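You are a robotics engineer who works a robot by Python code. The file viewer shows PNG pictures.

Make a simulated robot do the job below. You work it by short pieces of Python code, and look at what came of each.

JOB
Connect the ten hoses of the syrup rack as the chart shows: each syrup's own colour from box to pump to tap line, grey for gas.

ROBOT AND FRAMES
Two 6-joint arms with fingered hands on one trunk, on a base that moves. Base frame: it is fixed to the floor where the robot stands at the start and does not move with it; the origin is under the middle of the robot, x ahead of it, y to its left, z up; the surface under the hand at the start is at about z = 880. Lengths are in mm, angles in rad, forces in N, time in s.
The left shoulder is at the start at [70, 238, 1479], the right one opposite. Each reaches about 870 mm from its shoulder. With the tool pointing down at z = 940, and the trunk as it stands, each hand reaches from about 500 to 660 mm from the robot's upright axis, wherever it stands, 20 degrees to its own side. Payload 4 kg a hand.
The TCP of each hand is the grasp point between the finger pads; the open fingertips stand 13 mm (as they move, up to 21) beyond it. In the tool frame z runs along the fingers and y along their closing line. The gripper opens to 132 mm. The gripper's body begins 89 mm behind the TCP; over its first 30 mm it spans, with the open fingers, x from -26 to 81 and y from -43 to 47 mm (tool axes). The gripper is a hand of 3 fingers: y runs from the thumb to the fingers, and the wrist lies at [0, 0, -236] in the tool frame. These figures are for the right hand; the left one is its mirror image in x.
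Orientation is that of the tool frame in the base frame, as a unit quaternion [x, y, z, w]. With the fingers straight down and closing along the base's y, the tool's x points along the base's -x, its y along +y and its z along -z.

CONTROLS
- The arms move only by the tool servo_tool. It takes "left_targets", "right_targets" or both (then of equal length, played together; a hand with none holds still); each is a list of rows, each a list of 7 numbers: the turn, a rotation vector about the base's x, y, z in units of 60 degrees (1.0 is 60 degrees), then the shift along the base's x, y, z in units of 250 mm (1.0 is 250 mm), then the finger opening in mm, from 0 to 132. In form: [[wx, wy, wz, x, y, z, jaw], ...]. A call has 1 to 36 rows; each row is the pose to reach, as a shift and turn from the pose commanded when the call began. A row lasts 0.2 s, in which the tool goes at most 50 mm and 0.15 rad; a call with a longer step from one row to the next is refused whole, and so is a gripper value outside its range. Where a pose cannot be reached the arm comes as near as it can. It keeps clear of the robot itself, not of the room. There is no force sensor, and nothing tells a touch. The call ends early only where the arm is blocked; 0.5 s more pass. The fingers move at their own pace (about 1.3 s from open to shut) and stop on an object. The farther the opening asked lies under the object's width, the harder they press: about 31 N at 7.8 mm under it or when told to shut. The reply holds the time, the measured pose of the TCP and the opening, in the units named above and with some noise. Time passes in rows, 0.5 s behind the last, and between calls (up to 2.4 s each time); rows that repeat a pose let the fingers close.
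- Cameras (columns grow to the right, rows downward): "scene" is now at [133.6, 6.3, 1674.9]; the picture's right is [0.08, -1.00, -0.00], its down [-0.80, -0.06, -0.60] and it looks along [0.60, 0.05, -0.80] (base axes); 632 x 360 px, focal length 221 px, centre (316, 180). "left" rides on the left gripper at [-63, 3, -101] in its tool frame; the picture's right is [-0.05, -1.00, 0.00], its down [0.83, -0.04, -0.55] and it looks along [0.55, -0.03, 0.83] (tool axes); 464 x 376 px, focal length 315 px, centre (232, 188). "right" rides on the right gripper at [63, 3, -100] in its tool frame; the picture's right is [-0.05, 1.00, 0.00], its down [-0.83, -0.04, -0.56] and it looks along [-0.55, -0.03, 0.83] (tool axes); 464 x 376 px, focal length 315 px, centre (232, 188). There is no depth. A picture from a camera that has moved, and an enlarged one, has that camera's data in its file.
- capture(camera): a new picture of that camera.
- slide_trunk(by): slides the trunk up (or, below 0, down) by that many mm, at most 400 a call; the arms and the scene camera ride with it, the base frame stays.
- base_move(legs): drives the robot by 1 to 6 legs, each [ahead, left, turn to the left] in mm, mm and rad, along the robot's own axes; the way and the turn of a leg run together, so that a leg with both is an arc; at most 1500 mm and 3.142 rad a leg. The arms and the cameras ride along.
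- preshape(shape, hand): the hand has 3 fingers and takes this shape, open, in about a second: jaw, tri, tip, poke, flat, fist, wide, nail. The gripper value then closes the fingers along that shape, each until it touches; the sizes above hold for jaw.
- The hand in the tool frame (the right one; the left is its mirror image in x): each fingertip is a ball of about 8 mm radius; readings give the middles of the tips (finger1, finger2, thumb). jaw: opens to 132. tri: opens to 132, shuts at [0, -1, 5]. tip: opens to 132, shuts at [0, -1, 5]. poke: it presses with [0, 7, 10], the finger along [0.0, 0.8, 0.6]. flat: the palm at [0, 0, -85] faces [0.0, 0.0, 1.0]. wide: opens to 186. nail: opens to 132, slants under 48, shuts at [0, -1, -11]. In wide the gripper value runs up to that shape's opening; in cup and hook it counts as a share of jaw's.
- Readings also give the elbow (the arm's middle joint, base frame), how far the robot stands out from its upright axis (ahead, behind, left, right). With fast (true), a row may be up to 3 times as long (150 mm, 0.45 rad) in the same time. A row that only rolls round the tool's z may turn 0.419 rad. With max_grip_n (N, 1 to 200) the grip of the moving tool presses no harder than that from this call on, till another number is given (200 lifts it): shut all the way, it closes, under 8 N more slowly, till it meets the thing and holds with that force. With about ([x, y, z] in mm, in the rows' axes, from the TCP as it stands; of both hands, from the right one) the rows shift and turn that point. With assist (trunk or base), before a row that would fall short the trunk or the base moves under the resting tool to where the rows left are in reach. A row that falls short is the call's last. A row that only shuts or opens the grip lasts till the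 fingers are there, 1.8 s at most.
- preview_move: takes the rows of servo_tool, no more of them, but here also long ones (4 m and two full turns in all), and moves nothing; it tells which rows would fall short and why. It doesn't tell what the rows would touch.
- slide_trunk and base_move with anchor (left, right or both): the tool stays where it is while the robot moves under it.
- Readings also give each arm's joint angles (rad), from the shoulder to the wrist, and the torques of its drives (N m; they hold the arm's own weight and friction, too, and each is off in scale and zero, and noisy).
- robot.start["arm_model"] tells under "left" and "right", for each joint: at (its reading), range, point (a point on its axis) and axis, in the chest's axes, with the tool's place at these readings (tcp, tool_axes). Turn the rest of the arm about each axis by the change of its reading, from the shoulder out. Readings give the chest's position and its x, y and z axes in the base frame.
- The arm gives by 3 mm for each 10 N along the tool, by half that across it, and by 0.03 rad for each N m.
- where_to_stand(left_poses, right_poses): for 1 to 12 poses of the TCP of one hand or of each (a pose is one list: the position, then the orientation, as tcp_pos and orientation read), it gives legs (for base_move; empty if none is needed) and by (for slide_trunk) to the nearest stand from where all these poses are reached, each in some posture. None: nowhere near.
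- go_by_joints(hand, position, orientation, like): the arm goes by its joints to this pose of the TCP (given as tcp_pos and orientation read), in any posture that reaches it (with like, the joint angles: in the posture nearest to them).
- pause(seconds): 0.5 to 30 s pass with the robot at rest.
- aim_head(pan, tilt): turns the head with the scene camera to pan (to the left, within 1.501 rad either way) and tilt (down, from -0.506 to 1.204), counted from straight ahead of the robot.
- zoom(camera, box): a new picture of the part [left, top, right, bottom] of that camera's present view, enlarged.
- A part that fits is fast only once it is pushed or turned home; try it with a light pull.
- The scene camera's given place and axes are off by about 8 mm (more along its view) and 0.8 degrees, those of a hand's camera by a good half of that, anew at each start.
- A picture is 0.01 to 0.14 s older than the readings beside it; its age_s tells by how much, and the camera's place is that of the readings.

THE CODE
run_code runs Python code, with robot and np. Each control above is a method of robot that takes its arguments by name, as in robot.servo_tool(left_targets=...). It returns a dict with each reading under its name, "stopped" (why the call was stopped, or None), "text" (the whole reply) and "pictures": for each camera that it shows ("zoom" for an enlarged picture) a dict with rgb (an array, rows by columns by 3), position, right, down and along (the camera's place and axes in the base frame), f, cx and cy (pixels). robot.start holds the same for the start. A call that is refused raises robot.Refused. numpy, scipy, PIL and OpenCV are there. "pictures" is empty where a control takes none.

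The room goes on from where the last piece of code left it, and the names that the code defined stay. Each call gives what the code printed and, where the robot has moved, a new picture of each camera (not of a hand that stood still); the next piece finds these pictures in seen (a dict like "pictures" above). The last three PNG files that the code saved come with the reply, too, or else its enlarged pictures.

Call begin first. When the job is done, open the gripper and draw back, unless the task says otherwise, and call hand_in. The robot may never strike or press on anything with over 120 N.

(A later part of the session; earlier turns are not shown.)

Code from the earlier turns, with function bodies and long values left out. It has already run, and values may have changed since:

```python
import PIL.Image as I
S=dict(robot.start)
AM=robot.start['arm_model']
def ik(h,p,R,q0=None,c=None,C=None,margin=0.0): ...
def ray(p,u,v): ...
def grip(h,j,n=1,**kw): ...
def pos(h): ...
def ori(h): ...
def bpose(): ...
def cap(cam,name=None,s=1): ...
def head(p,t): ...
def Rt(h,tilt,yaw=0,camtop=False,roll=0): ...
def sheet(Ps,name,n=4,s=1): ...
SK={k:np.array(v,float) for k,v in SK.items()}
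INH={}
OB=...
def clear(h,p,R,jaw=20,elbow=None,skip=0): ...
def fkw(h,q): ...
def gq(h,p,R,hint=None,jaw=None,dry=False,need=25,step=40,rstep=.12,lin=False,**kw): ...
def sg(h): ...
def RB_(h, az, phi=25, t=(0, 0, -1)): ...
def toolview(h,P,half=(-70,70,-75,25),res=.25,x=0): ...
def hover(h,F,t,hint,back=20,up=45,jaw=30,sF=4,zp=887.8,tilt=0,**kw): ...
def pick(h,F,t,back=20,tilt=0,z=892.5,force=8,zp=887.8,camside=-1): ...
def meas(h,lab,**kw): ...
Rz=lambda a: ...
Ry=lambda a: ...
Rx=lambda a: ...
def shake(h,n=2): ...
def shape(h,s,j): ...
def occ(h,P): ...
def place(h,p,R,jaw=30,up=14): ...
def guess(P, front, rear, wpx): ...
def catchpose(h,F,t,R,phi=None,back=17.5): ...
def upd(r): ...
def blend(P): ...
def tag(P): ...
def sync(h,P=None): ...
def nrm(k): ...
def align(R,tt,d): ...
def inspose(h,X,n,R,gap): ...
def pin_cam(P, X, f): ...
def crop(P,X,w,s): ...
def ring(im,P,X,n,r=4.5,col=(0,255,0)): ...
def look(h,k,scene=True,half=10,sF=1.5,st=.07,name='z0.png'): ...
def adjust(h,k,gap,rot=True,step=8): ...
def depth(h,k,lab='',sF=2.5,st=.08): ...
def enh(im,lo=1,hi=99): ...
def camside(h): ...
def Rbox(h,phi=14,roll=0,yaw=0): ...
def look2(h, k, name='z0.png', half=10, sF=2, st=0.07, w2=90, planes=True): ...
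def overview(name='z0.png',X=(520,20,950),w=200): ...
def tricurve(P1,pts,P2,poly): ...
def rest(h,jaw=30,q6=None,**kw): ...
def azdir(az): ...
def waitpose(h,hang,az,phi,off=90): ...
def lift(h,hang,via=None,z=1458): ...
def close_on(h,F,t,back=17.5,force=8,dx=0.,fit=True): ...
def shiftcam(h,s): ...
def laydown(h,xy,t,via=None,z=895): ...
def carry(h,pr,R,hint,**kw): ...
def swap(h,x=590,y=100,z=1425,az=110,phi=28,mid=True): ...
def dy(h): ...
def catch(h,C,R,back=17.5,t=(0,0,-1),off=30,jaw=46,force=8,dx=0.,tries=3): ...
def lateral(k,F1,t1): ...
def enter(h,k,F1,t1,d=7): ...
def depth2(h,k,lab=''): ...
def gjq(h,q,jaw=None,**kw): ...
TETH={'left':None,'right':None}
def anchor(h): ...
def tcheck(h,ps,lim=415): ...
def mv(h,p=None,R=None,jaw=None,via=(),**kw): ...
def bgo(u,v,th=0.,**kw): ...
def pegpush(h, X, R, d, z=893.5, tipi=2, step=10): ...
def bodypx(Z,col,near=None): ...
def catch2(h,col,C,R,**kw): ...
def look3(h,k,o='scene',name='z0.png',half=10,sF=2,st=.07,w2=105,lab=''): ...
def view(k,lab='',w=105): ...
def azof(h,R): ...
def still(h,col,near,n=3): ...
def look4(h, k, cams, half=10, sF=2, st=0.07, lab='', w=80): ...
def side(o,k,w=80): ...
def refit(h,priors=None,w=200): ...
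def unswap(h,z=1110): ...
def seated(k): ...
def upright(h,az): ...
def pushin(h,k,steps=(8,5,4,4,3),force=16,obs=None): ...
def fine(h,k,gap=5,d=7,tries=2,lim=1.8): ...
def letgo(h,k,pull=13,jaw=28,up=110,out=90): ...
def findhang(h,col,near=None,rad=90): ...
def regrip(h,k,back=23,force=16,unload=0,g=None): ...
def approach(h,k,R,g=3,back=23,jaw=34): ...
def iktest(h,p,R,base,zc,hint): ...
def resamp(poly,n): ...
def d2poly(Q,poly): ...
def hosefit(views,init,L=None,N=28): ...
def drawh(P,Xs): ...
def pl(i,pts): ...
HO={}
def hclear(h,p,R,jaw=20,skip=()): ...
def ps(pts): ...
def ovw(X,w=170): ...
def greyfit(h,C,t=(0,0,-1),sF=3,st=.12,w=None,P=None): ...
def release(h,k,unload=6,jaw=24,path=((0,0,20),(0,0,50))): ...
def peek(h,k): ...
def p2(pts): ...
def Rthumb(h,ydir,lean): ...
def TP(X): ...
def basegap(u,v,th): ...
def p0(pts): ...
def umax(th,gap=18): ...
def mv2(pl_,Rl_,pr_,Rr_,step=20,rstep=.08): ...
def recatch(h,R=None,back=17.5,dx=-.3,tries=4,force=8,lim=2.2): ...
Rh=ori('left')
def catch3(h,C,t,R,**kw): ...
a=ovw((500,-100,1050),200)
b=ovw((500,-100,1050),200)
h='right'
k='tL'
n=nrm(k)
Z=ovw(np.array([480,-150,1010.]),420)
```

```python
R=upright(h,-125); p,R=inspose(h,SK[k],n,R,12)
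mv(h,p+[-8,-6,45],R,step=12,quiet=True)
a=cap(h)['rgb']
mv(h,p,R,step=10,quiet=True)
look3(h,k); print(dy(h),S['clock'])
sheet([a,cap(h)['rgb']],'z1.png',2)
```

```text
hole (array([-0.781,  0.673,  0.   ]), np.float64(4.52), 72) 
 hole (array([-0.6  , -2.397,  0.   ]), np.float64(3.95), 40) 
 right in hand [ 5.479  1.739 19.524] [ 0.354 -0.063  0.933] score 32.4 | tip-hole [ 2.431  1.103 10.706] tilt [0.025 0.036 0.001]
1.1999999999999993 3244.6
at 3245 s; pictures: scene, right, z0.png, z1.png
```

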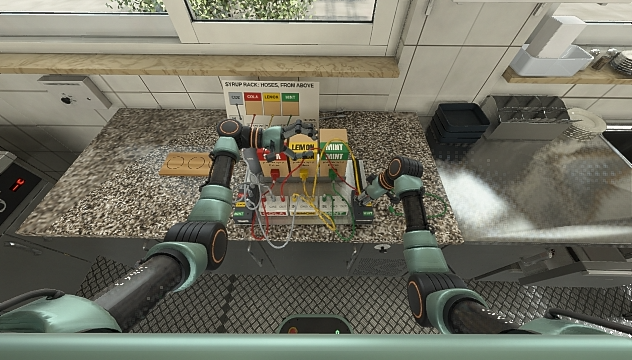

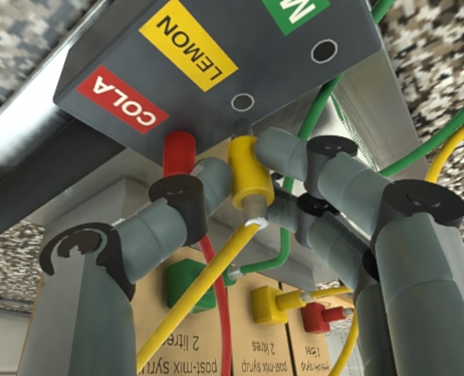

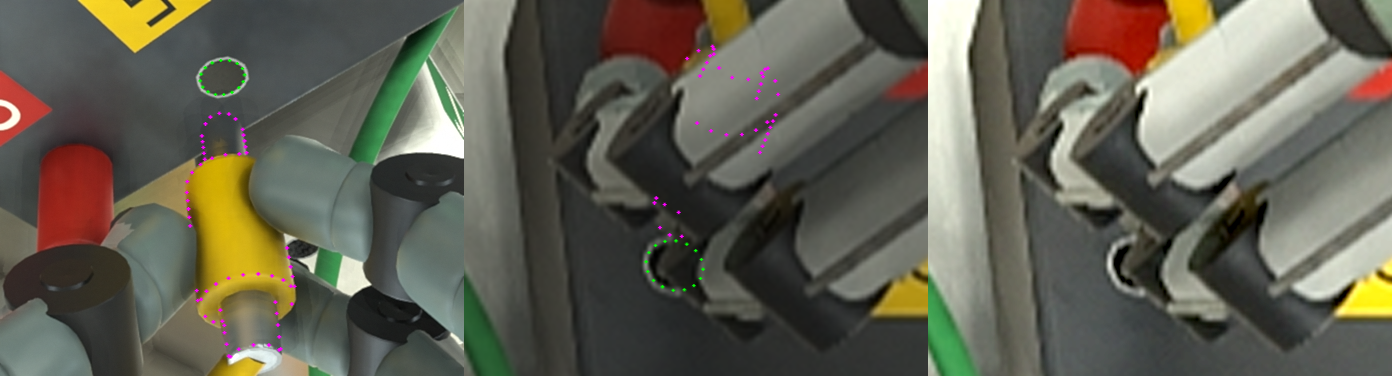

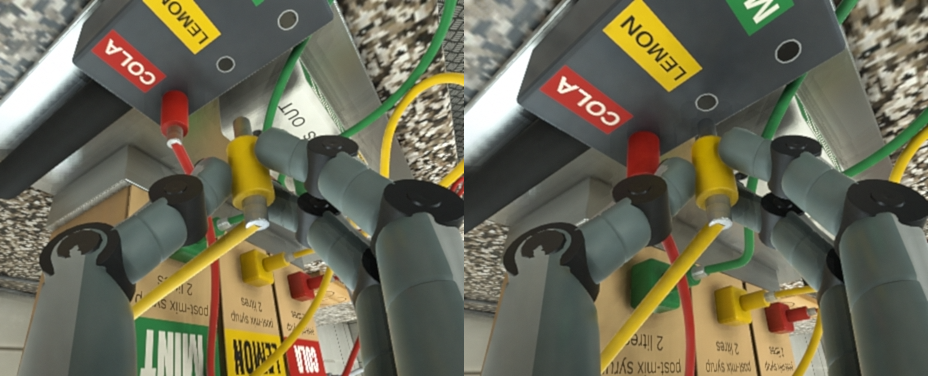

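```python
INH[h]=(np.array([6.332,1.665,18.761]),np.array([0.394,-0.066,0.917]))
look(h,k,scene=False)
fine(h,k,gap=4)
```

```text
hole (array([-0.783,  0.672,  0.   ]), np.float64(4.52), 72) 
right in hand [ 5.725  1.708 19.022] [ 0.35  -0.064  0.934] score 28.0 | tip-hole [ 2.23   0.674 11.18 ] tilt [0.028 0.039 0.001]
hole (array([-0.265,  0.752,  0.   ]), np.float64(4.48), 63) 
right in hand [ 5.862  1.706 18.804] [ 0.337 -0.061  0.939] score 27.3 | tip-hole [-0.933  1.598  5.376] tilt [0.006 0.016 0.   ]
hole (array([-0.119,  0.912,  0.   ]), np.float64(4.49), 50) 
right in hand [ 5.723  1.675 18.473] [ 0.319 -0.062  0.946] score 29.4 | tip-hole [ 0.72  -0.15   3.388] tilt [0.009 0.014 0.   ]
entered front face above socket 11.1 lateral [-0.487  0.742  0.   ] tilt [0.034 0.03  0.001] in hand [ 4.601  1.882 18.27 ] score 29.4 7.1 [[11.8, 11.2, 5.0], [-12.2, 9.7, 5.7], [0.1, -12.1, 4.0]] tcp [ 490.97  -189.044  958.244]
[9.35, 0.34, 0.43, 4.36, 0.03, -0.14, -0.01]
-0.5999999999999943 1.5 3247.2
at 3247 s; pictures: scene, right, z0.png
```

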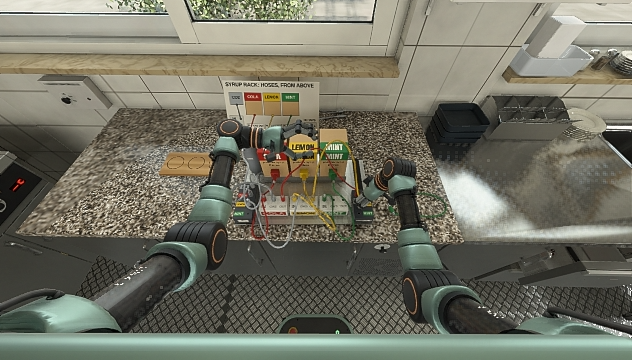

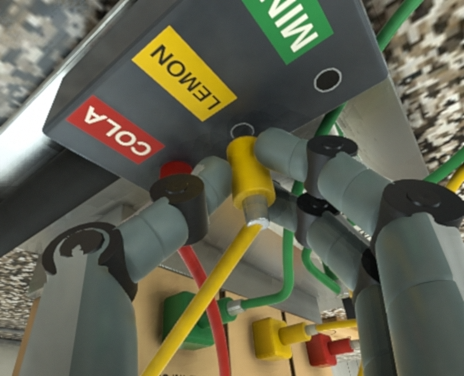

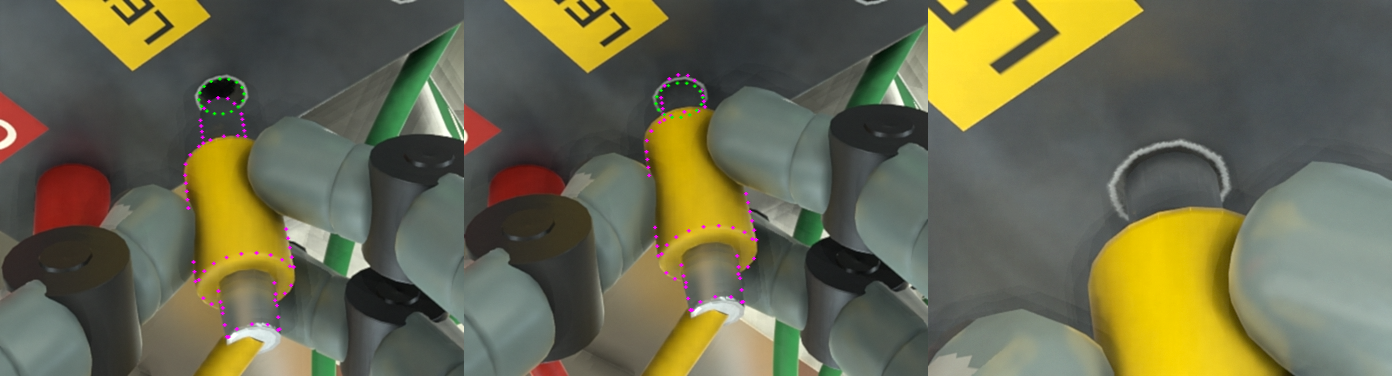

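```python
ims=pushin(h,k,steps=(6,4,4,3,3,2))
ims.append(depth(h,k,'pushed'))
sheet(ims,'z0.png',4)
```

```text
cmd 6 moved 4.2 dtau [-1.1 -0.1 -0.3] dy 1.5 7.1
cmd 10 moved 6.5 dtau [-1.8  0.1 -1.4] dy 3.4 8.2
cmd 14 moved 10.6 dtau [-1.9 -1.4 -1.1] dy 3.4 8.2
cmd 17 moved 11.0 dtau [-3.6 -0.7 -3. ] dy 3.9 8.0
cmd 20 moved 11.3 dtau [-5.2  0.2 -4.2] dy 3.9 8.6
cmd 22 moved 11.6 dtau [-6.7 -0.8 -5.5] dy 3.9 9.1
pushed front face above socket 1.0 lateral [-1.085 -0.02   0.   ] tilt [0.012 0.017 0.   ] in hand [ 5.07   2.407 16.363] score 26.0 9.1 [[11.8, 11.7, 3.7], [-11.8, 7.8, 4.0], [0.0, -11.5, 3.2]] tcp [ 491.335 -189.13   946.47 ]
at 3252 s; pictures: scene, right, z0.png
```

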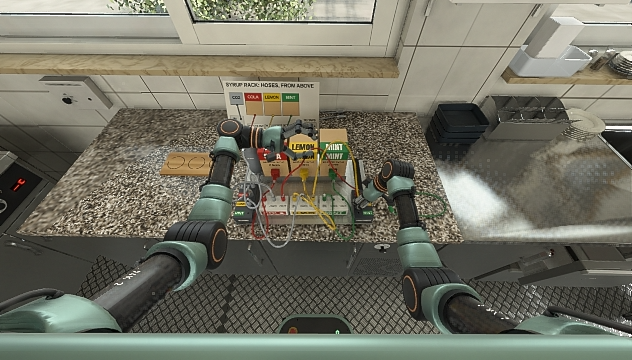

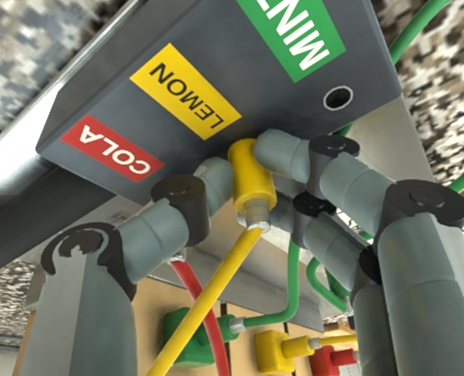

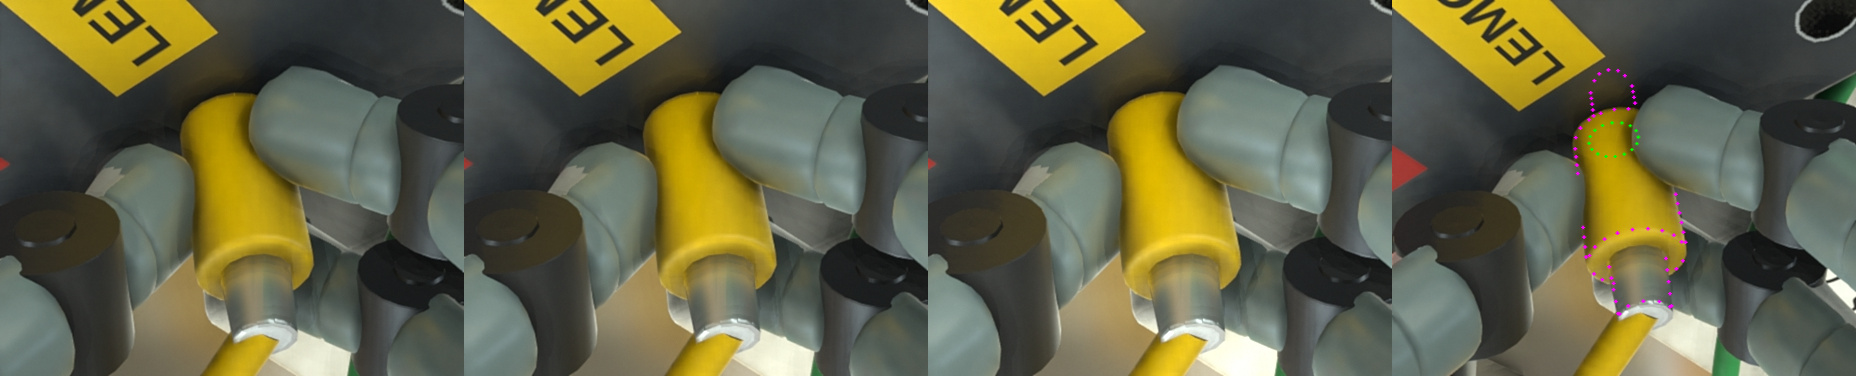

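```python
zt=ori(h).apply([0,0,1]); print(zt, ori(h).apply([1,0,0]), ori(h).apply([0,1,0]))
ims=release(h,k,unload=8,jaw=26,path=((-2,-5,15),(-8,-16,32)))
sheet(ims+[ovw(np.array([500,-150,1010.]),120)],'z0.png',3)
```

```text
[ 0.14   0.312 -0.94 ] [-0.539 -0.772 -0.337] [-0.831  0.554  0.06 ]
at 3256 s; pictures: scene, right, z0.png
```

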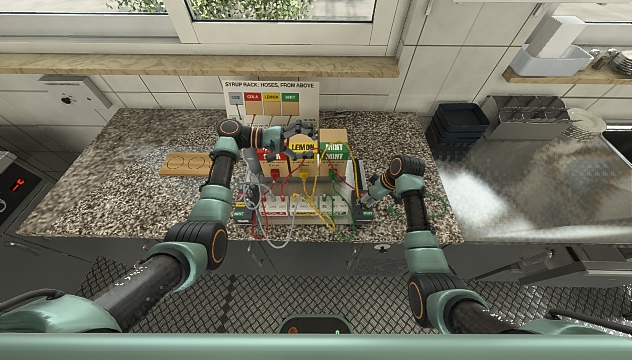

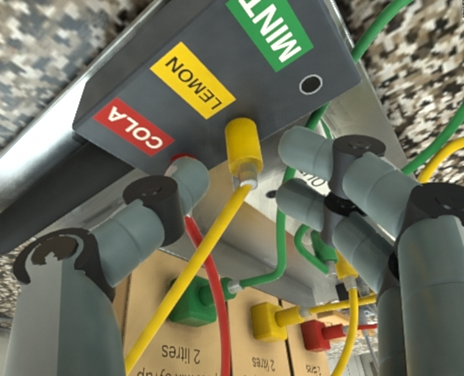

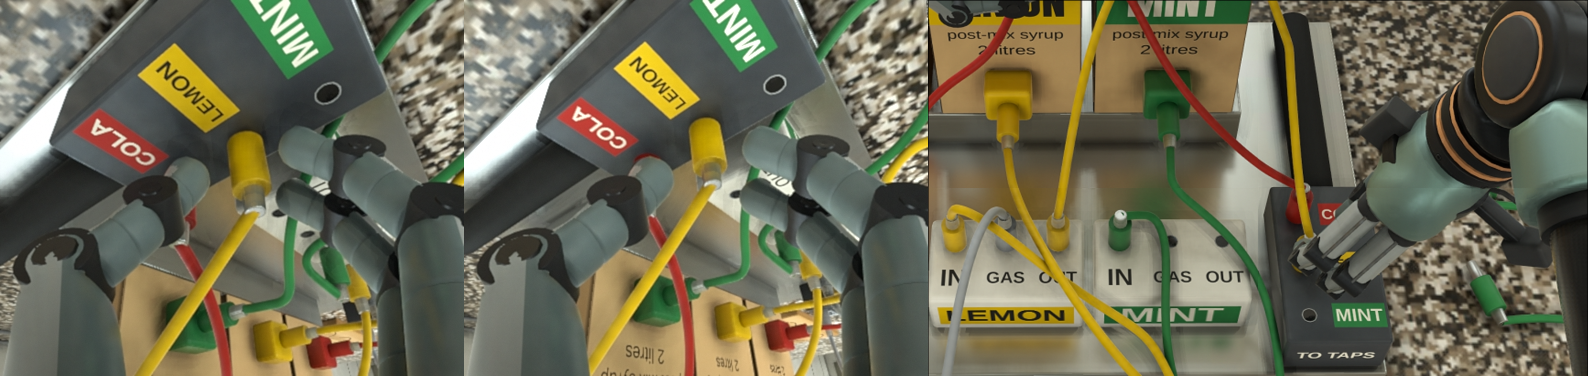

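```python
p0=pos(h).copy()
mv(h,p0+[-20,-40,35],step=15,quiet=True); a=cap(h)['rgb']
mv(h,p0+[-50,-110,110],step=30,quiet=True); b=cap(h)['rgb']
mv('left',pos('left')+[-60,60,90],step=30,quiet=True)
sheet([a,b,ovw(np.array([500,-20,1010.]),200)],'z0.png',3)
```

```text
at 3260 s; pictures: scene, right, left, z0.png
```

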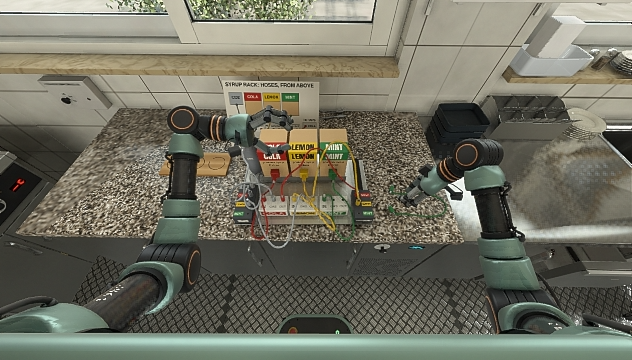

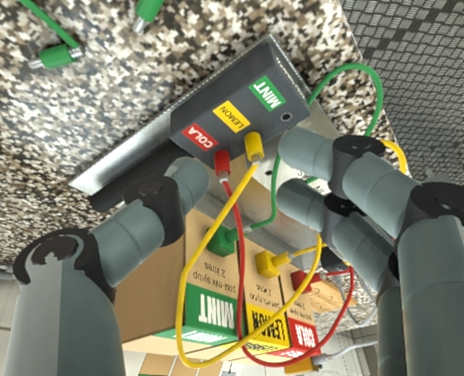

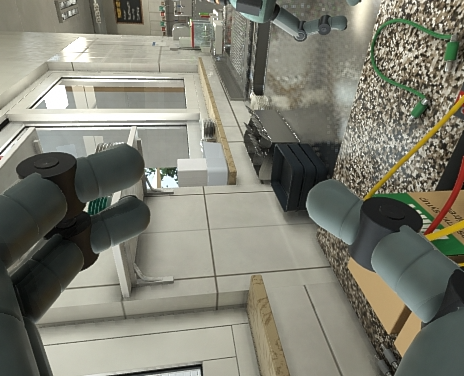

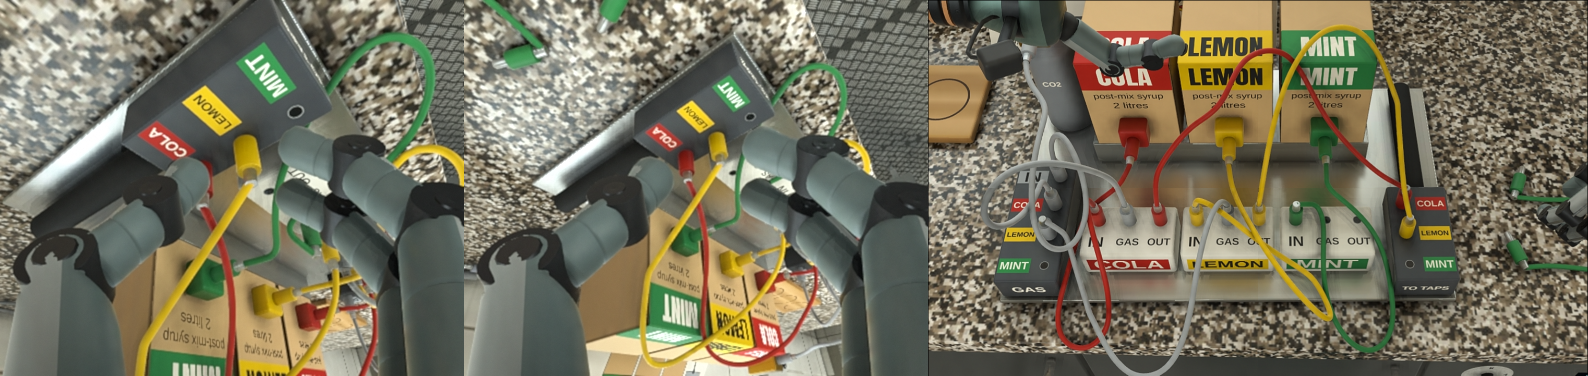

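```python
print({k_:(np.array(v).shape) for k_,v in HO.items()})
print(S['left_joint angles'],S['right_joint angles'])
```

```text
{'co2': (28, 3), 'rC': (28, 3), 'rT': (28, 3), 'gC': (28, 3), 'yL': (28, 3), 'nM': (28, 3)}
[0.476, 0.164, 0.0, 1.567, 1.6, -1.641, -1.107] [0.211, 0.466, 0.0, 1.826, 0.812, -1.808, -2.316]
at 3260 s; pictures: none, as the robot has not moved
```

```python
HO['yT']=resamp(np.array([[504,-16,970],[540,-30,1020],[590,-50,1075],[630,-100,1095],[620,-160,1085],[560,-185,1030],[490,-187,965]],float),28)
for k_,v in OB.items(): print(k_,v)
mv('right',pos('right')+[-40,-30,130],step=40,quiet=True)
mv('left',pos('left')+[-60,60,40],step=40,quiet=True)
rest('right'); rest('left')
print(pos('left'),pos('right'),S['chest position'])
```

```text
counter [368, 1120, -575, 1090, 0, 880]
sink [330, 1120, -2000, -575, 0, 850]
tray [425, 745, -247, 281, 880, 885]
gas [428, 585, 203, 278, 880, 929]
pumps [456, 522, -149, 187, 880, 934]
tap [430, 553, -245, -171, 880, 929]
pipe [553, 745, -228, -192, 880, 912]
boxes [618, 740, -150, 186, 880, 1082]
spouts [592, 620, -115, 150, 950, 987]
co2 [657, 720, 209, 266, 880, 1097]
chart [815, 960, -30, 385, 880, 1160]
board [652, 785, 370, 672, 880, 893]
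wall [1105, 1300, -2000, 2000, 0, 2500]
sill [1030, 1110, -400, 1200, 1095, 1150]
shelf [800, 1110, -1100, -410, 1380, 2000]
trays [880, 1110, -900, -620, 870, 1000]
door [220, 420, -1700, -1000, 0, 850]
p_Cin [np.float64(494.8), np.float64(508.8), np.float64(161.9), np.float64(175.9), np.float64(933.7), np.float64(959.7)]
f_Cin [np.float64(497.8), np.float64(505.8), np.float64(164.9), np.float64(172.9), np.float64(933.7), np.float64(970.7)]
p_Lin [np.float64(496.4), np.float64(510.4), np.float64(49.2), np.float64(63.2), np.float64(933.7), np.float64(959.7)]
f_Lin [np.float64(499.4), np.float64(507.4), np.float64(52.2), np.float64(60.2), np.float64(933.7), np.float64(970.7)]
p_Min [np.float64(497.1), np.float64(511.1), np.float64(-66.3), np.float64(-52.3), np.float64(933.7), np.float64(959.7)]
f_Min [np.float64(500.1), np.float64(508.1), np.float64(-63.3), np.float64(-55.3), np.float64(933.7), np.float64(970.7)]
p_Cout [np.float64(495.4515912034356), np.float64(509.4515912034356), np.float64(89.5029321802077), np.float64(103.5029321802077), np.float64(933.7), np.float64(959.7)]
f_Cout [np.float64(498.4515912034356), np.float64(506.4515912034356), np.float64(92.5029321802077), np.float64(100.5029321802077), np.float64(933.7), np.float64(970.7)]
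p_tC [np.float64(523.4), np.float64(537.4), np.float64(-194.3), np.float64(-180.3), np.float64(928.5), np.float64(954.5)]
f_tC [np.float64(526.4), np.float64(534.4), np.float64(-191.3), np.float64(-183.3), np.float64(928.5), np.float64(965.5)]
p_gIN [np.float64(560.1), np.float64(574.1), np.float64(219.1), np.float64(233.1), np.float64(928.8), np.float64(954.8)]
f_gIN [np.float64(563.1), np.float64(571.1), np.float64(222.1), np.float64(230.1), np.float64(928.8), np.float64(965.8)]
p_Cgas [np.float64(495.1257956017178), np.float64(509.1257956017178), np.float64(125.70146609010385), np.float64(139.70146609010385), np.float64(933.7), np.float64(959.7)]
f_Cgas [np.float64(498.1257956017178), np.float64(506.1257956017178), np.float64(128.70146609010385), np.float64(136.70146609010385), np.float64(933.7), np.float64(970.7)]
p_gC [np.float64(519.6), np.float64(533.6), np.float64(218.7), np.float64(232.7), np.float64(928.8), np.float64(954.8)]
f_gC [np.float64(522.6), np.float64(530.6), np.float64(221.7), np.float64(229.7), np.float64(928.8), np.float64(965.8)]
p_Lgas [np.float64(496.6), np.float64(510.6), np.float64(13.0), np.float64(27.0), np.float64(933.7), np.float64(959.7)]
f_Lgas [np.float64(499.6), np.float64(507.6), np.float64(16.0), np.float64(24.0), np.float64(933.7), np.float64(970.7)]
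p_gL [np.float64(479.1), np.float64(493.1), np.float64(218.3), np.float64(232.3), np.float64(928.8), np.float64(954.8)]
f_gL [np.float64(482.1), np.float64(490.1), np.float64(221.3), np.float64(229.3), np.float64(928.8), np.float64(965.8)]
p_Lout [np.float64(496.8), np.float64(510.8), np.float64(-23.1), np.float64(-9.100000000000001), np.float64(933.7), np.float64(959.7)]
f_Lout [np.float64(499.8), np.float64(507.8), np.float64(-20.1), np.float64(-12.100000000000001), np.float64(933.7), np.float64(970.7)]
p_tL [np.float64(483.1), np.float64(497.1), np.float64(-194.5), np.float64(-180.5), np.float64(928.5), np.float64(954.5)]
f_tL [np.float64(486.1), np.float64(494.1), np.float64(-191.5), np.float64(-183.5), np.float64(928.5), np.float64(965.5)]
right [ 471.949 -277.386 1277.1  ] q [-0.351  0.456  0.     2.307 -0.01  -0.305 -1.587] gap 29.4
left [ 472.926  226.497 1275.6  ] q [-0.349  0.447  0.     2.3    0.012 -0.304 -0.995] gap 30.9
[ 472.926  226.497 1275.6  ] [ 472.179 -277.83  1276.9  ] [-52.7, -33.4, 1476.7]
at 3272 s; pictures: scene, right, left
```

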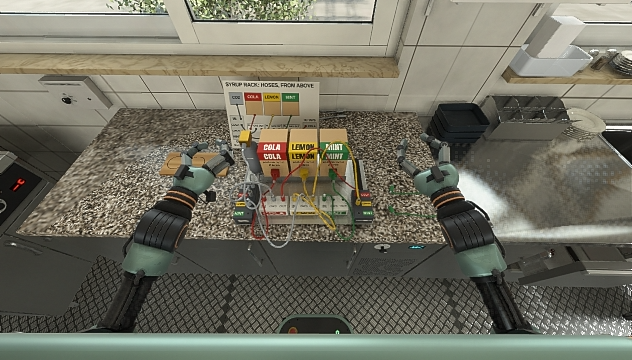

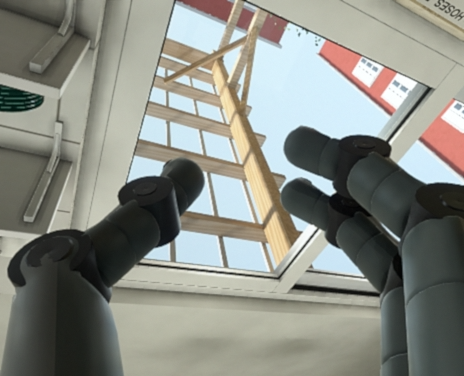

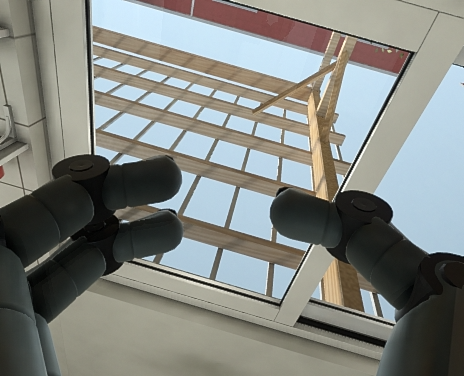

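```python
bgo(0,-330,0); head(0.15,.7)
P=overview('z0.png',X=(1000,-130,880),w=150)
print(S['left_fingertips'],S['left_finger_gap'])
m=AM['left']; print(np.array(m['point']),np.array(m['axis']),m['range'],m['at'])
print([ (th,umax(th)) for th in (-.8,-1,-1.2,-1.4,-1.57)])
```

```text
base [  -0.083 -324.392   -0.002] 
[[-12.2, 22.6, -9.6], [12.1, 22.6, -10.5], [0.4, -23.9, -10.9]] 30.9
[[  67.   167.8    0.6]
 [  67.   237.6    0.6]
 [  87.6  223.5  -92.3]
 [ 164.6  190.5 -302.6]
 [ 269.8  186.6 -306.6]
 [ 477.8  187.5 -254.1]
 [ 477.9  187.5 -309.1]] [[ 0.    -1.     0.   ]
 [ 0.977  0.     0.216]
 [ 0.     0.     0.   ]
 [-0.032 -0.989  0.143]
 [-0.97  -0.004 -0.245]
 [ 0.005 -1.    -0.   ]
 [-0.003 -0.     1.   ]] [[-1.15192, 2.96706], [-0.40143, 2.56563], [0.0, 0.0], [0.03491, 2.51327], [-2.86234, 2.86234], [-2.00713, 2.00713], [-3.00197, 3.00197]] [0.21537, -0.14748, 0.0, 1.60099, -0.14853, -1.81497, 1.56608]
[(-0.8, 47), (-1, 55), (-1.2, 76), (-1.4, 108), (-1.57, 144)]
at 3275 s; pictures: scene, right, left, z0.png
```

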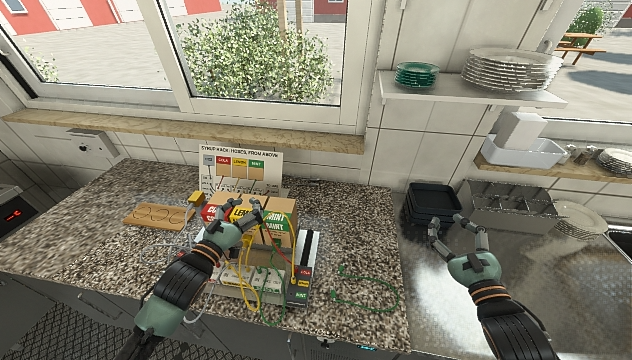

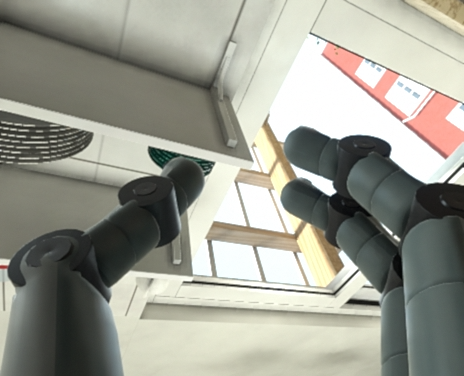

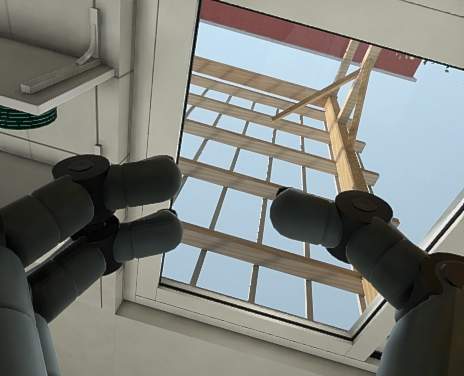

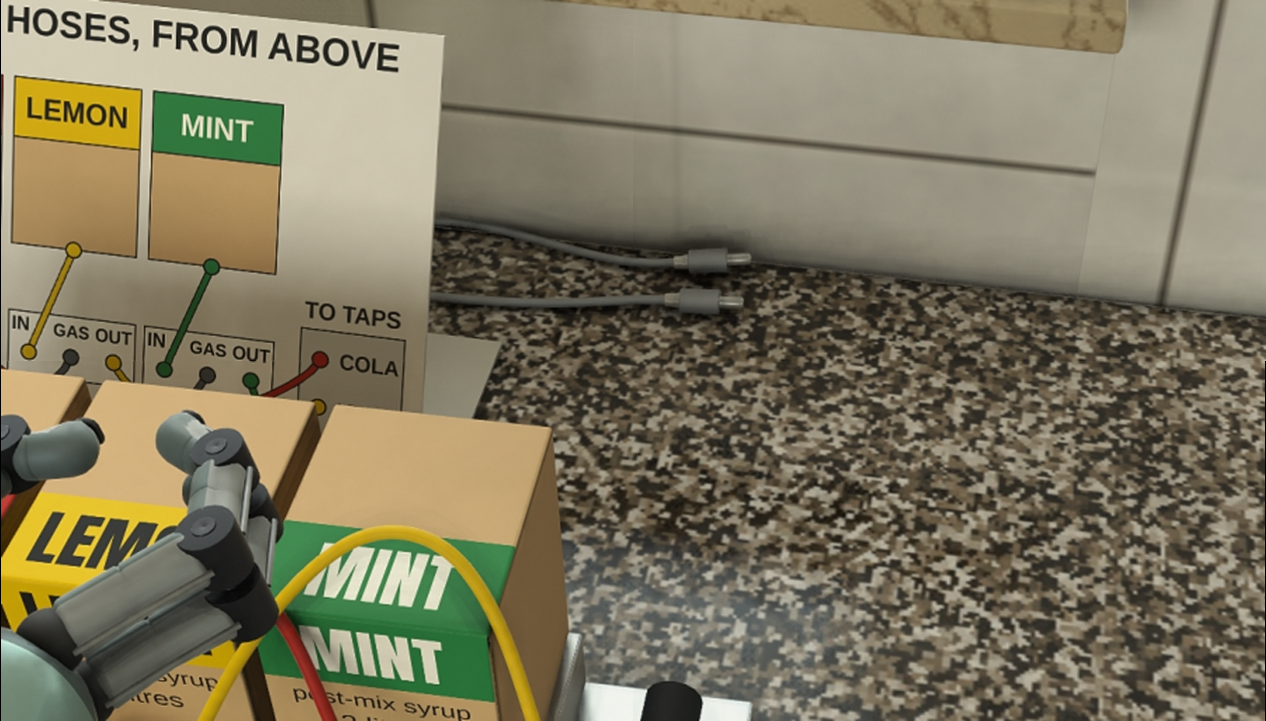

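```python
def onz(P,u,v,z):
    o,d=ray(P,u,v); return o+d*(z-o[2])/d[2]
for nm,px,z in [('front body',(697,301),888),('front tip',(742,302),888),('back body',(708,261),888),('strand',(560,302),883),('strand',(440,298),883),('back strand',(620,262),883),('back strand',(450,221),883),('foot corner',(499,342),882),('foot',(475,418),882),('wall base',(900,283),880),('wall base',(1200,310),880)]:
    print(nm,onz(P,*px,z))
res=[]
for h in ('right','left'):
    s_=-sg(h)
    for tha in (1.0,1.2,1.35,1.57):
      th=s_*tha
      for v0 in (-200,-330,-450):
        for zc in (1200,1300):
            out=[]
            for tilt in (25,35,45):
                best=None
                for yaw in (0,20):
                    R=Rt(h,tilt,yaw,True)
                    for hint in ([0,1.2,0,.6,0,-1,0],[.8,1.3,0,.6,1.5,-1,0],[0,1.2,0,.6,-1.5,1,0]):
                        q,e,el=iktest(h,np.array([1062,-140,885.]),R,(umax(th),v0,th),zc,hint)
                        if best is None or e<best[0]: best=(e,yaw,q,el)
                        if e<.5: break
                    if best[0]<.5: break
                out.append((tilt,best[0]))
            print(h,round(th,2),v0,zc,out)
```

```text
front body [1054.274 -162.337  888.   ]
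front tip [1057.723 -191.776  888.   ]
back body [1095.603 -162.864  888.   ]
strand [1045.281  -71.721  883.   ]
strand [1037.263    8.105  883.   ]
back strand [1091.473 -102.921  883.   ]
back strand [1117.22    23.242  883.   ]
foot corner [1002.231  -41.014  882.   ]
foot [932.465 -43.443 882.   ]
wall base [1101.59  -292.461  880.   ]
wall base [1103.964 -490.148  880.   ]
right 1.0 -200 1200 [(25, np.float64(34.9)), (35, np.float64(13.1)), (45, np.float64(0.0))]
right 1.0 -200 1300 [(25, np.float64(54.1)), (35, np.float64(35.7)), (45, np.float64(20.8))]
right 1.0 -330 1200 [(25, np.float64(58.0)), (35, np.float64(36.7)), (45, np.float64(17.9))]
right 1.0 -330 1300 [(25, np.float64(78.3)), (35, np.float64(60.5)), (45, np.float64(46.3))]
right 1.0 -450 1200 [(25, np.float64(94.5)), (35, np.float64(75.2)), (45, np.float64(58.7))]
right 1.0 -450 1300 [(25, np.float64(116.1)), (35, np.float64(100.2)), (45, np.float64(87.7))]
right 1.2 -200 1200 [(25, np.float64(7.3)), (35, np.float64(0.0)), (45, np.float64(0.0))]
right 1.2 -200 1300 [(25, np.float64(25.4)), (35, np.float64(5.1)), (45, np.float64(0.0))]
right 1.2 -330 1200 [(25, np.float64(25.4)), (35, np.float64(2.6)), (45, np.float64(0.0))]
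right 1.2 -330 1300 [(25, np.float64(44.3)), (35, np.float64(24.9)), (45, np.float64(8.9))]
right 1.2 -450 1200 [(25, np.float64(56.4)), (35, np.float64(35.2)), (45, np.float64(16.3))]
right 1.2 -450 1300 [(25, np.float64(76.6)), (35, np.float64(58.8)), (45, np.float64(44.7))]
right 1.35 -200 1200 [(25, np.float64(0.0)), (35, np.float64(19.1)), (45, np.float64(34.7))]
right 1.35 -200 1300 [(25, np.float64(5.3)), (35, np.float64(0.0)), (45, np.float64(0.0))]
right 1.35 -330 1200 [(25, np.float64(2.3)), (35, np.float64(0.0)), (45, np.float64(0.0))]
right 1.35 -330 1300 [(25, np.float64(20.1)), (35, np.float64(0.0)), (45, np.float64(0.0))]
right 1.35 -450 1200 [(25, np.float64(28.9)), (35, np.float64(6.3)), (45, np.float64(0.0))]
right 1.35 -450 1300 [(25, np.float64(48.0)), (35, np.float64(28.7)), (45, np.float64(12.9))]
right 1.57 -200 1200 [(25, np.float64(30.7)), (35, np.float64(52.2)), (45, np.float64(70.9))]
right 1.57 -200 1300 [(25, np.float64(8.6)), (35, np.float64(25.3)), (45, np.float64(34.7))]
right 1.57 -330 1200 [(25, np.float64(22.6)), (35, np.float64(43.0)), (45, np.float64(57.3))]
right 1.57 -330 1300 [(25, np.float64(0.0)), (35, np.float64(3.6)), (45, np.float64(6.5))]
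right 1.57 -450 1200 [(25, np.float64(0.0)), (35, np.float64(0.0)), (45, np.float64(1.5))]
right 1.57 -450 1300 [(25, np.float64(8.4)), (35, np.float64(0.0)), (45, np.float64(0.0))]
left -1.0 -200 1200 [(25, np.float64(31.0)), (35, np.float64(8.4)), (45, np.float64(0.0))]
left -1.0 -200 1300 [(25, np.float64(50.2)), (35, np.float64(31.0)), (45, np.float64(15.3))]
left -1.0 -330 1200 [(25, np.float64(38.8)), (35, np.float64(17.1)), (45, np.float64(0.0))]
left -1.0 -330 1300 [(25, np.float64(58.3)), (35, np.float64(39.9)), (45, np.float64(25.2))]
left -1.0 -450 1200 [(25, np.float64(58.4)), (35, np.float64(37.2)), (45, np.float64(18.5))]
left -1.0 -450 1300 [(25, np.float64(78.8)), (35, np.float64(61.1)), (45, np.float64(47.0))]
left -1.2 -200 1200 [(25, np.float64(10.0)), (35, np.float64(0.0)), (45, np.float64(0.0))]
left -1.2 -200 1300 [(25, np.float64(28.3)), (35, np.float64(8.0)), (45, np.float64(0.0))]
left -1.2 -330 1200 [(25, np.float64(23.4)), (35, np.float64(0.9)), (45, np.float64(7.7))]
left -1.2 -330 1300 [(25, np.float64(42.3)), (35, np.float64(23.0)), (45, np.float64(7.2))]
left -1.2 -450 1200 [(25, np.float64(48.8)), (35, np.float64(27.1)), (45, np.float64(7.7))]
left -1.2 -450 1300 [(25, np.float64(68.8)), (35, np.float64(50.6)), (45, np.float64(35.9))]
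left -1.35 -200 1200 [(25, np.float64(0.0)), (35, np.float64(17.8)), (45, np.float64(32.1))]
left -1.35 -200 1300 [(25, np.float64(13.4)), (35, np.float64(0.0)), (45, np.float64(0.0))]
left -1.35 -330 1200 [(25, np.float64(13.1)), (35, np.float64(4.1)), (45, np.float64(23.1))]
left -1.35 -330 1300 [(25, np.float64(31.5)), (35, np.float64(11.5)), (45, np.float64(0.0))]
left -1.35 -450 1200 [(25, np.float64(43.4)), (35, np.float64(21.5)), (45, np.float64(1.9))]
left -1.35 -450 1300 [(25, np.float64(63.1)), (35, np.float64(44.7)), (45, np.float64(29.8))]
left -1.57 -200 1200 [(25, np.float64(21.2)), (35, np.float64(44.9)), (45, np.float64(67.0))]
left -1.57 -200 1300 [(25, np.float64(1.2)), (35, np.float64(18.7)), (45, np.float64(28.0))]
left -1.57 -330 1200 [(25, np.float64(6.9)), (35, np.float64(16.7)), (45, np.float64(31.7))]
left -1.57 -330 1300 [(25, np.float64(18.3)), (35, np.float64(1.0)), (45, np.float64(5.6))]
left -1.57 -450 1200 [(25, np.float64(37.8)), (35, np.float64(16.1)), (45, np.float64(1.8))]
left -1.57 -450 1300 [(25, np.float64(57.2)), (35, np.float64(38.8)), (45, np.float64(24.0))]
at 3275 s; pictures: none, as the robot has not moved
```

```python
h='right'
print([k_ for k_ in S.keys()]); print({k_:S[k_] for k_ in S if 'stand' in k_ or 'out' in k_ or 'trunk' in k_})
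print(robot.start['text'][:1500])
B=(106,-330,1.4)
for zc in (1200,1250,1300):
  for p,til in (([1072,-129,897],32),([1072,-129,940],32),([960,-190,897],32),([900,-220,897],20),([900,-220,880],0),([850,-300,1000],32)):
    R=Rt(h,til,0,False); out=[]
    for hint in ([0,1.2,0,.6,0,-1,0],[.8,1.3,0,.6,1.5,-1,0],[0,1.2,0,.6,-1.5,1,0],[0,1.2,0,.6,1.5,-1,-2]):
        q,e,el=iktest(h,np.array(p,float),R,B,zc,hint)
        if e<.5 and not any(np.allclose(q,o[0],atol=.05) for o in out): out.append((q,el))
    print(zc,p,til,[(o[0].tolist(),o[1].tolist(),clear(h,p,R,50,o[1],skip=9)) for o in out])
```

```text
['stopped', 'text', 'clock', 'left_tcp_pos', 'left_orientation', 'left_finger_gap', 'left_shape', 'left_fingertips', 'left_joint angles', 'left_joint torques', 'left_elbow', 'right_tcp_pos', 'right_orientation', 'right_finger_gap', 'right_shape', 'right_fingertips', 'right_joint angles', 'right_joint torques', 'right_elbow', 'trunk travel left (down, up)', 'robot x, y, heading', 'stands out', 'chest position', 'chest axes', 'head pan, tilt', 'pictures', 'arm_model', 'left hand out of reach, approached as far as the arm can', "left joints allow a turn about the tool's z of", 'right hand out of reach, approached as far as the arm can', "right joints allow a turn about the tool's z of", 'stopped in row 1 (right hand)', 'cut short']
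{'trunk travel left (down, up)': [-922.0, 18.0], 'stands out': [552.0, 269.0, 445.0, 449.0], 'left hand out of reach, approached as far as the arm can': "row 1 (row 1: the arm can't take that pose from this posture; short by 8.0 mm and 0.052 rad)", "left joints allow a turn about the tool's z of": [1.92, -4.014], 'right hand out of reach, approached as far as the arm can': "row 9 (row 9: the arm can't take that pose from this posture; short by 36.0 mm and 0.052 rad)", "right joints allow a turn about the tool's z of": [4.538, -1.396]}
clock: 0.0
left_tcp_pos: [483.1, 187.4, 986.0]
left_orientation: [0.0, 1.0, 0.0, 0.0]
left_finger_gap: 131.7
left_shape: jaw
left_fingertips: [[-11.9, 74.2, 4.8], [12.4, 74.5, 4.4], [0.6, -75.0, 3.7]]
left_joint angles: [0.215, -0.147, 0.0, 1.6, -0.148, -1.815, 1.566]
left_joint torques: [10.95, -2.78, 0.07, 5.69, -0.08, 0.04, 0.0]
left_elbow: [166.4, 191.8, 1175.4]
right_tcp_pos: [405.9, -190.2, 986.1]
right_orientation: [0.0, 1.0, 0.0, -0.001]
right_finger_gap: 132.1
right_shape: jaw
right_fingertips: [[11.6, 75.1, 4.5], [-11.7, 74.2, 5.5], [0.2, -75.1, 4.0]]
right_joint angles: [-0.021, -0.192, 0.0, 1.88, -0.199, -1.852, -1.63]
right_joint torques: [6.33, -2.63, 0.51, 5.73, -0.06, -0.11, -0.01]
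right_elbow: [92.2, -176.1, 1166.9]
trunk travel left (down, up): [-925.0, 15.0]
robot x, y, heading: [-1.6, -0.8, 0.003]
stands out: [570.0, 235.0, 300.0, 302.0]
chest position: [2.8, -0.4, 1479.3]
chest axes: [[1.0, 0.0, -0.002], [0.0, 1.0, 0.0], [0.002, 0.0, 1.0]]
head pan, tilt: [0.079, 0.925]
1200 [1072, -129, 897] 32 [([0.5, 1.19, 0.0, 0.62, 0.64, -1.11, -0.96], [664.0, -271.0, 1111.0], (20.9, 'counter', 9)), ([0.5, 1.19, 0.0, 0.62, -2.5, 1.11, 2.18], [664.0, -271.0, 1111.0], (20.9, 'counter', 9))]
1200 [1072, -129, 940] 32 [([0.5, 1.25, 0.0, 0.69, 0.68, -1.2, -0.95], [669.0, -280.0, 1127.0], (-18.1, 'sill', 19)), ([0.5, 1.25, 0.0, 0.69, -2.46, 1.2, 2.19], [669.0, -281.0, 1127.0], (-18.1, 'sill', 19))]
1200 [960, -190, 897] 32 []
1200 [900, -220, 897] 20 []
1200 [900, -220, 880] 0 []
1200 [850, -300, 1000] 32 []
1250 [1072, -129, 897] 32 [([0.62, 1.1, 0.0, 0.42, 0.54, -0.98, -1.03], [656.0, -244.0, 1149.0], (20.9, 'counter', 9)), ([0.61, 1.1, 0.0, 0.42, -2.6, 0.98, 2.12], [656.0, -244.0, 1149.0], (20.9, 'counter', 9))]
1250 [1072, -129, 940] 32 [([0.51, 1.18, 0.0, 0.6, 0.63, -1.1, -0.96], [663.0, -268.0, 1158.0], (-18.1, 'sill', 19)), ([0.5, 1.18, 0.0, 0.6, -2.51, 1.1, 2.18], [663.0, -268.0, 1158.0], (-18.1, 'sill', 19))]
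1250 [960, -190, 897] 32 []
1250 [900, -220, 897] 20 []
1250 [900, -220, 880] 0 []
1250 [850, -300, 1000] 32 []
1300 [1072, -129, 897] 32 []
1300 [1072, -129, 940] 32 [([0.66, 1.09, 0.0, 0.37, 0.51, -0.95, -1.05], [655.0, -237.0, 1200.0], (-18.1, 'sill', 19)), ([0.65, 1.09, 0.0, 0.37, -2.63, 0.95, 2.1], [655.0, -237.0, 1200.0], (-18.1, 'sill', 19))]
1300 [960, -190, 897] 32 []
1300 [900, -220, 897] 20 []
1300 [900, -220, 880] 0 []
1300 [850, -300, 1000] 32 []
at 3275 s; pictures: none, as the robot has not moved
```

```python
pts=[[1074,-129,897],[1074,-129,920],[1030,-140,897],[990,-160,897],[950,-185,897],[910,-210,897]]
for tha,v0 in ((1.2,-330),(1.25,-350),(1.3,-380),(1.35,-420),(1.4,-460)):
  for zc in (1180,1230,1280):
    B=(umax(tha),v0,tha); R=Rt(h,40,0,False); out=[]
    for p in pts:
        q,e,el=iktest(h,np.array(p,float),R,B,zc,[.5,1.1,0,.6,.6,-1,-1])
        out.append((e,q[1],q[3]))
    print(B,basegap(*B),zc,[(float(a),float(b),float(c)) for a,b,c in out])
print(clear(h,[1074,-129,920],R,50,skip=0),clear(h,[1074,-129,897],R,50,skip=9))
```

```text
(76, -330, 1.2) (18, -212, -628) 1180 [(4.4, 0.83, 0.19), (1.9, 0.84, 0.19), (0.0, 0.94, 0.89), (0.0, 1.1, 1.22), (0.0, 1.5, 1.48), (26.9, 1.57, 1.58)]
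(76, -330, 1.2) (18, -212, -628) 1230 [(12.5, 0.82, 0.19), (8.3, 0.83, 0.19), (0.0, 0.89, 0.78), (0.0, 1.02, 1.14), (0.0, 1.24, 1.41), (13.5, 1.57, 1.58)]
(76, -330, 1.2) (18, -212, -628) 1280 [(24.2, 0.8, 0.19), (18.3, 0.81, 0.19), (0.0, 0.82, 0.6), (0.0, 0.93, 1.03), (0.0, 1.08, 1.32), (0.0, 1.36, 1.54)]
(83, -350, 1.25) (18, -198, -642) 1180 [(0.9, 0.87, 0.19), (0.0, 0.89, 0.35), (0.0, 0.99, 0.93), (0.0, 1.18, 1.24), (8.2, 1.57, 1.46), (34.9, 1.57, 1.57)]
(83, -350, 1.25) (18, -198, -642) 1230 [(8.8, 0.85, 0.19), (4.7, 0.86, 0.19), (0.0, 0.94, 0.83), (0.0, 1.08, 1.17), (0.0, 1.37, 1.43), (21.4, 1.57, 1.57)]
(83, -350, 1.25) (18, -198, -642) 1280 [(20.4, 0.83, 0.19), (14.6, 0.84, 0.19), (0.0, 0.87, 0.67), (0.0, 0.98, 1.06), (0.0, 1.15, 1.34), (2.3, 1.57, 1.56)]
(91, -380, 1.3) (18, -182, -665) 1180 [(0.1, 0.89, 0.19), (0.0, 0.91, 0.38), (0.0, 1.02, 0.93), (0.0, 1.21, 1.25), (11.0, 1.57, 1.45), (36.7, 1.57, 1.56)]
(91, -380, 1.3) (18, -182, -665) 1230 [(8.0, 0.87, 0.19), (4.0, 0.88, 0.19), (0.0, 0.96, 0.84), (0.0, 1.11, 1.18), (0.0, 1.44, 1.44), (23.3, 1.57, 1.57)]
(91, -380, 1.3) (18, -182, -665) 1280 [(19.5, 0.84, 0.19), (13.8, 0.86, 0.19), (0.0, 0.89, 0.67), (0.0, 1.0, 1.07), (0.0, 1.18, 1.35), (4.2, 1.57, 1.56)]
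(99, -420, 1.35) (18, -165, -702) 1180 [(3.5, 0.89, 0.19), (1.0, 0.9, 0.19), (0.0, 1.01, 0.89), (0.0, 1.18, 1.22), (7.3, 1.57, 1.44), (32.1, 1.57, 1.56)]
(99, -420, 1.35) (18, -165, -702) 1230 [(11.4, 0.87, 0.19), (7.4, 0.88, 0.19), (0.0, 0.95, 0.79), (0.0, 1.09, 1.15), (0.0, 1.36, 1.42), (18.8, 1.57, 1.56)]
(99, -420, 1.35) (18, -165, -702) 1280 [(22.9, 0.85, 0.19), (17.2, 0.86, 0.19), (0.0, 0.88, 0.61), (0.0, 0.99, 1.03), (0.0, 1.15, 1.32), (0.1, 1.57, 1.55)]
(108, -460, 1.4) (18, -147, -739) 1180 [(7.6, 0.9, 0.19), (5.0, 0.91, 0.19), (0.0, 0.99, 0.84), (0.0, 1.15, 1.18), (3.0, 1.57, 1.44), (27.0, 1.57, 1.55)]
(108, -460, 1.4) (18, -147, -739) 1230 [(15.5, 0.88, 0.19), (11.4, 0.89, 0.19), (0.0, 0.93, 0.72), (0.0, 1.06, 1.11), (0.0, 1.29, 1.39), (13.9, 1.57, 1.56)]
(108, -460, 1.4) (18, -147, -739) 1280 [(27.0, 0.86, 0.19), (21.3, 0.87, 0.19), (0.0, 0.86, 0.52), (0.0, 0.97, 0.99), (0.0, 1.12, 1.29), (0.0, 1.38, 1.53)]
(10.6, 'wall', 1) (19.5, 'counter', 9)
at 3275 s; pictures: none, as the robot has not moved
```

```python
B=(99,-360,1.35); R=Rt(h,40,0,False)
for p in pts: print(iktest(h,np.array(p,float),R,B,1230,[.5,1.1,0,.6,.6,-1,-1]))
head(0,.9)
bgo(-20,-360,1.35); head(-1.25,.75)
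print(pos('right'),pos('left'))
for p in ([880,-300,1200],[900,-260,1180]):
    try: gq(h,p,R,hint=[.5,1.1,0,.9,.6,-1,-1],dry=True,jaw=50)
    except Exception as e: print(e)
```

```text
(array([ 0.69,  1.  ,  0.  ,  0.52,  0.28, -0.94, -0.89]), np.float64(0.0), array([ 642., -272., 1116.]))
(array([ 0.66,  1.03,  0.  ,  0.6 ,  0.32, -1.01, -0.88]), np.float64(0.0), array([ 645., -282., 1119.]))
(array([ 0.19,  1.15,  0.  ,  1.  ,  0.54, -1.08, -0.57]), np.float64(0.0), array([ 648., -355., 1108.]))
(array([-0.49,  1.57,  0.  ,  1.29,  0.91, -0.88, -0.07]), np.float64(0.2), array([ 669., -389., 1216.]))
(array([-0.5 ,  1.57,  0.  ,  1.4 ,  0.86, -1.04,  0.04]), np.float64(28.3), array([ 669., -389., 1216.]))
(array([-0.54,  1.57,  0.  ,  1.53,  0.78, -1.19,  0.18]), np.float64(52.7), array([ 669., -390., 1215.]))
base [ -21.334 -366.169    1.344] 
[ 348.019   93.71  1277.7  ] [-142.91   210.229 1275.1  ]
no ik [-0.344  1.571  0.     0.942  1.22  -1.062 -0.601] 70.7
no ik [-0.424  1.571  0.     1.025  1.149 -0.915 -0.45 ] 39.2
at 3282 s; pictures: scene, right, left
```

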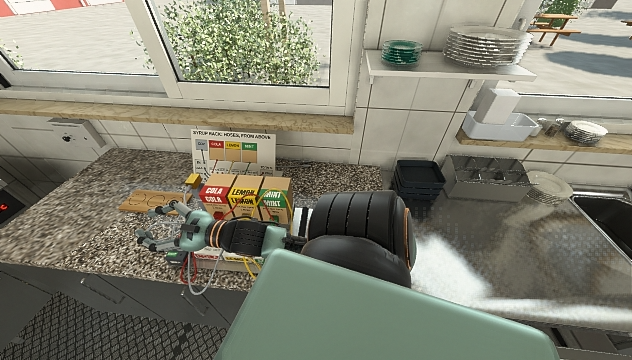

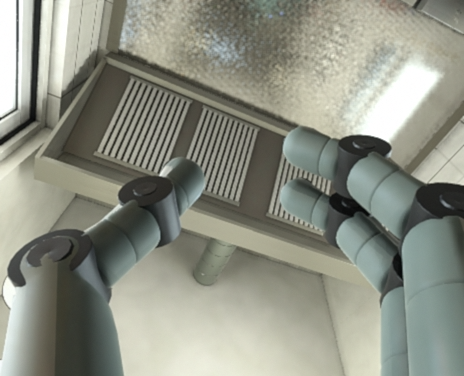

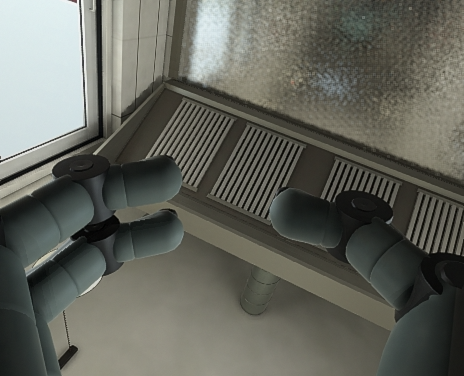

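```python
def gj(h,q,**kw):
    p,R,el=fkw(h,np.array(q,float)); print('target',p,R.apply([0,0,1])); return gq(h,p,R,hint=q,**kw)
gj(h,[.3,1.15,0,1.0,.4,-.6,-.75],dry=True,jaw=50)
gj(h,[.3,1.15,0,.9,.45,-1.05,-.7],dry=True,jaw=50)
gj(h,[.1,1.2,0,1.5,.45,-.8,-.7],dry=True,jaw=50)
```

```text
target [ 957.349  -49.256 1260.974] [ 0.826  0.383 -0.414]
right q1 [ 0.299  1.15   0.     1.001  0.4   -0.6   -0.749] rows 21 clear (20.3, 'chart', 0) hands 400.3 min [ 370.974  -49.256 1165.319] max [ 957.349  137.028 1260.974]
target [ 944.031 -170.197 1173.887] [ 0.696 -0.038 -0.717]
right q1 [ 0.299  1.15   0.     0.901  0.45  -1.05  -0.699] rows 23 clear (-13.0, 'chart', 4) hands 399.9 min [ 370.286 -170.197 1105.64 ] max [ 944.031  122.69  1250.554]
target [ 808.022   45.534 1265.509] [ 0.679  0.56  -0.474]
right q1 [ 0.1    1.2    0.     1.5    0.45  -0.8   -0.699] rows 16 clear (74.5, 'chart', 8) hands 399.5 min [ 369.894   45.534 1188.614] max [ 808.022  126.547 1265.509]
at 3282 s; pictures: none, as the robot has not moved
```

```python
bgo(-30,-460,1.35)
gj(h,[.1,1.2,0,1.5,.45,-.6,-.7],jaw=50,need=50)
gj(h,[.3,1.15,0,.9,.45,-1.05,-.7],dry=True,jaw=50)
```

```text
base [ -27.189 -457.346    1.346] 
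target [ 779.218  -13.431 1295.138] [ 0.61   0.711 -0.35 ]
right [ 778.233   -9.962 1292.2  ] q [ 0.052  1.241  0.     1.529  0.431 -0.593 -0.62 ] gap 49.1
target [ 935.04  -256.027 1173.42 ] [ 0.696 -0.033 -0.717]
right q1 [ 0.3   1.15  0.    0.9   0.45 -1.05 -0.7 ] rows 11 clear (79.4, 'sill', 1) hands 728.6 min [ 803.405 -256.027 1173.42 ] max [ 935.04   -26.746 1285.236]
at 3288 s; pictures: scene, right, left
```

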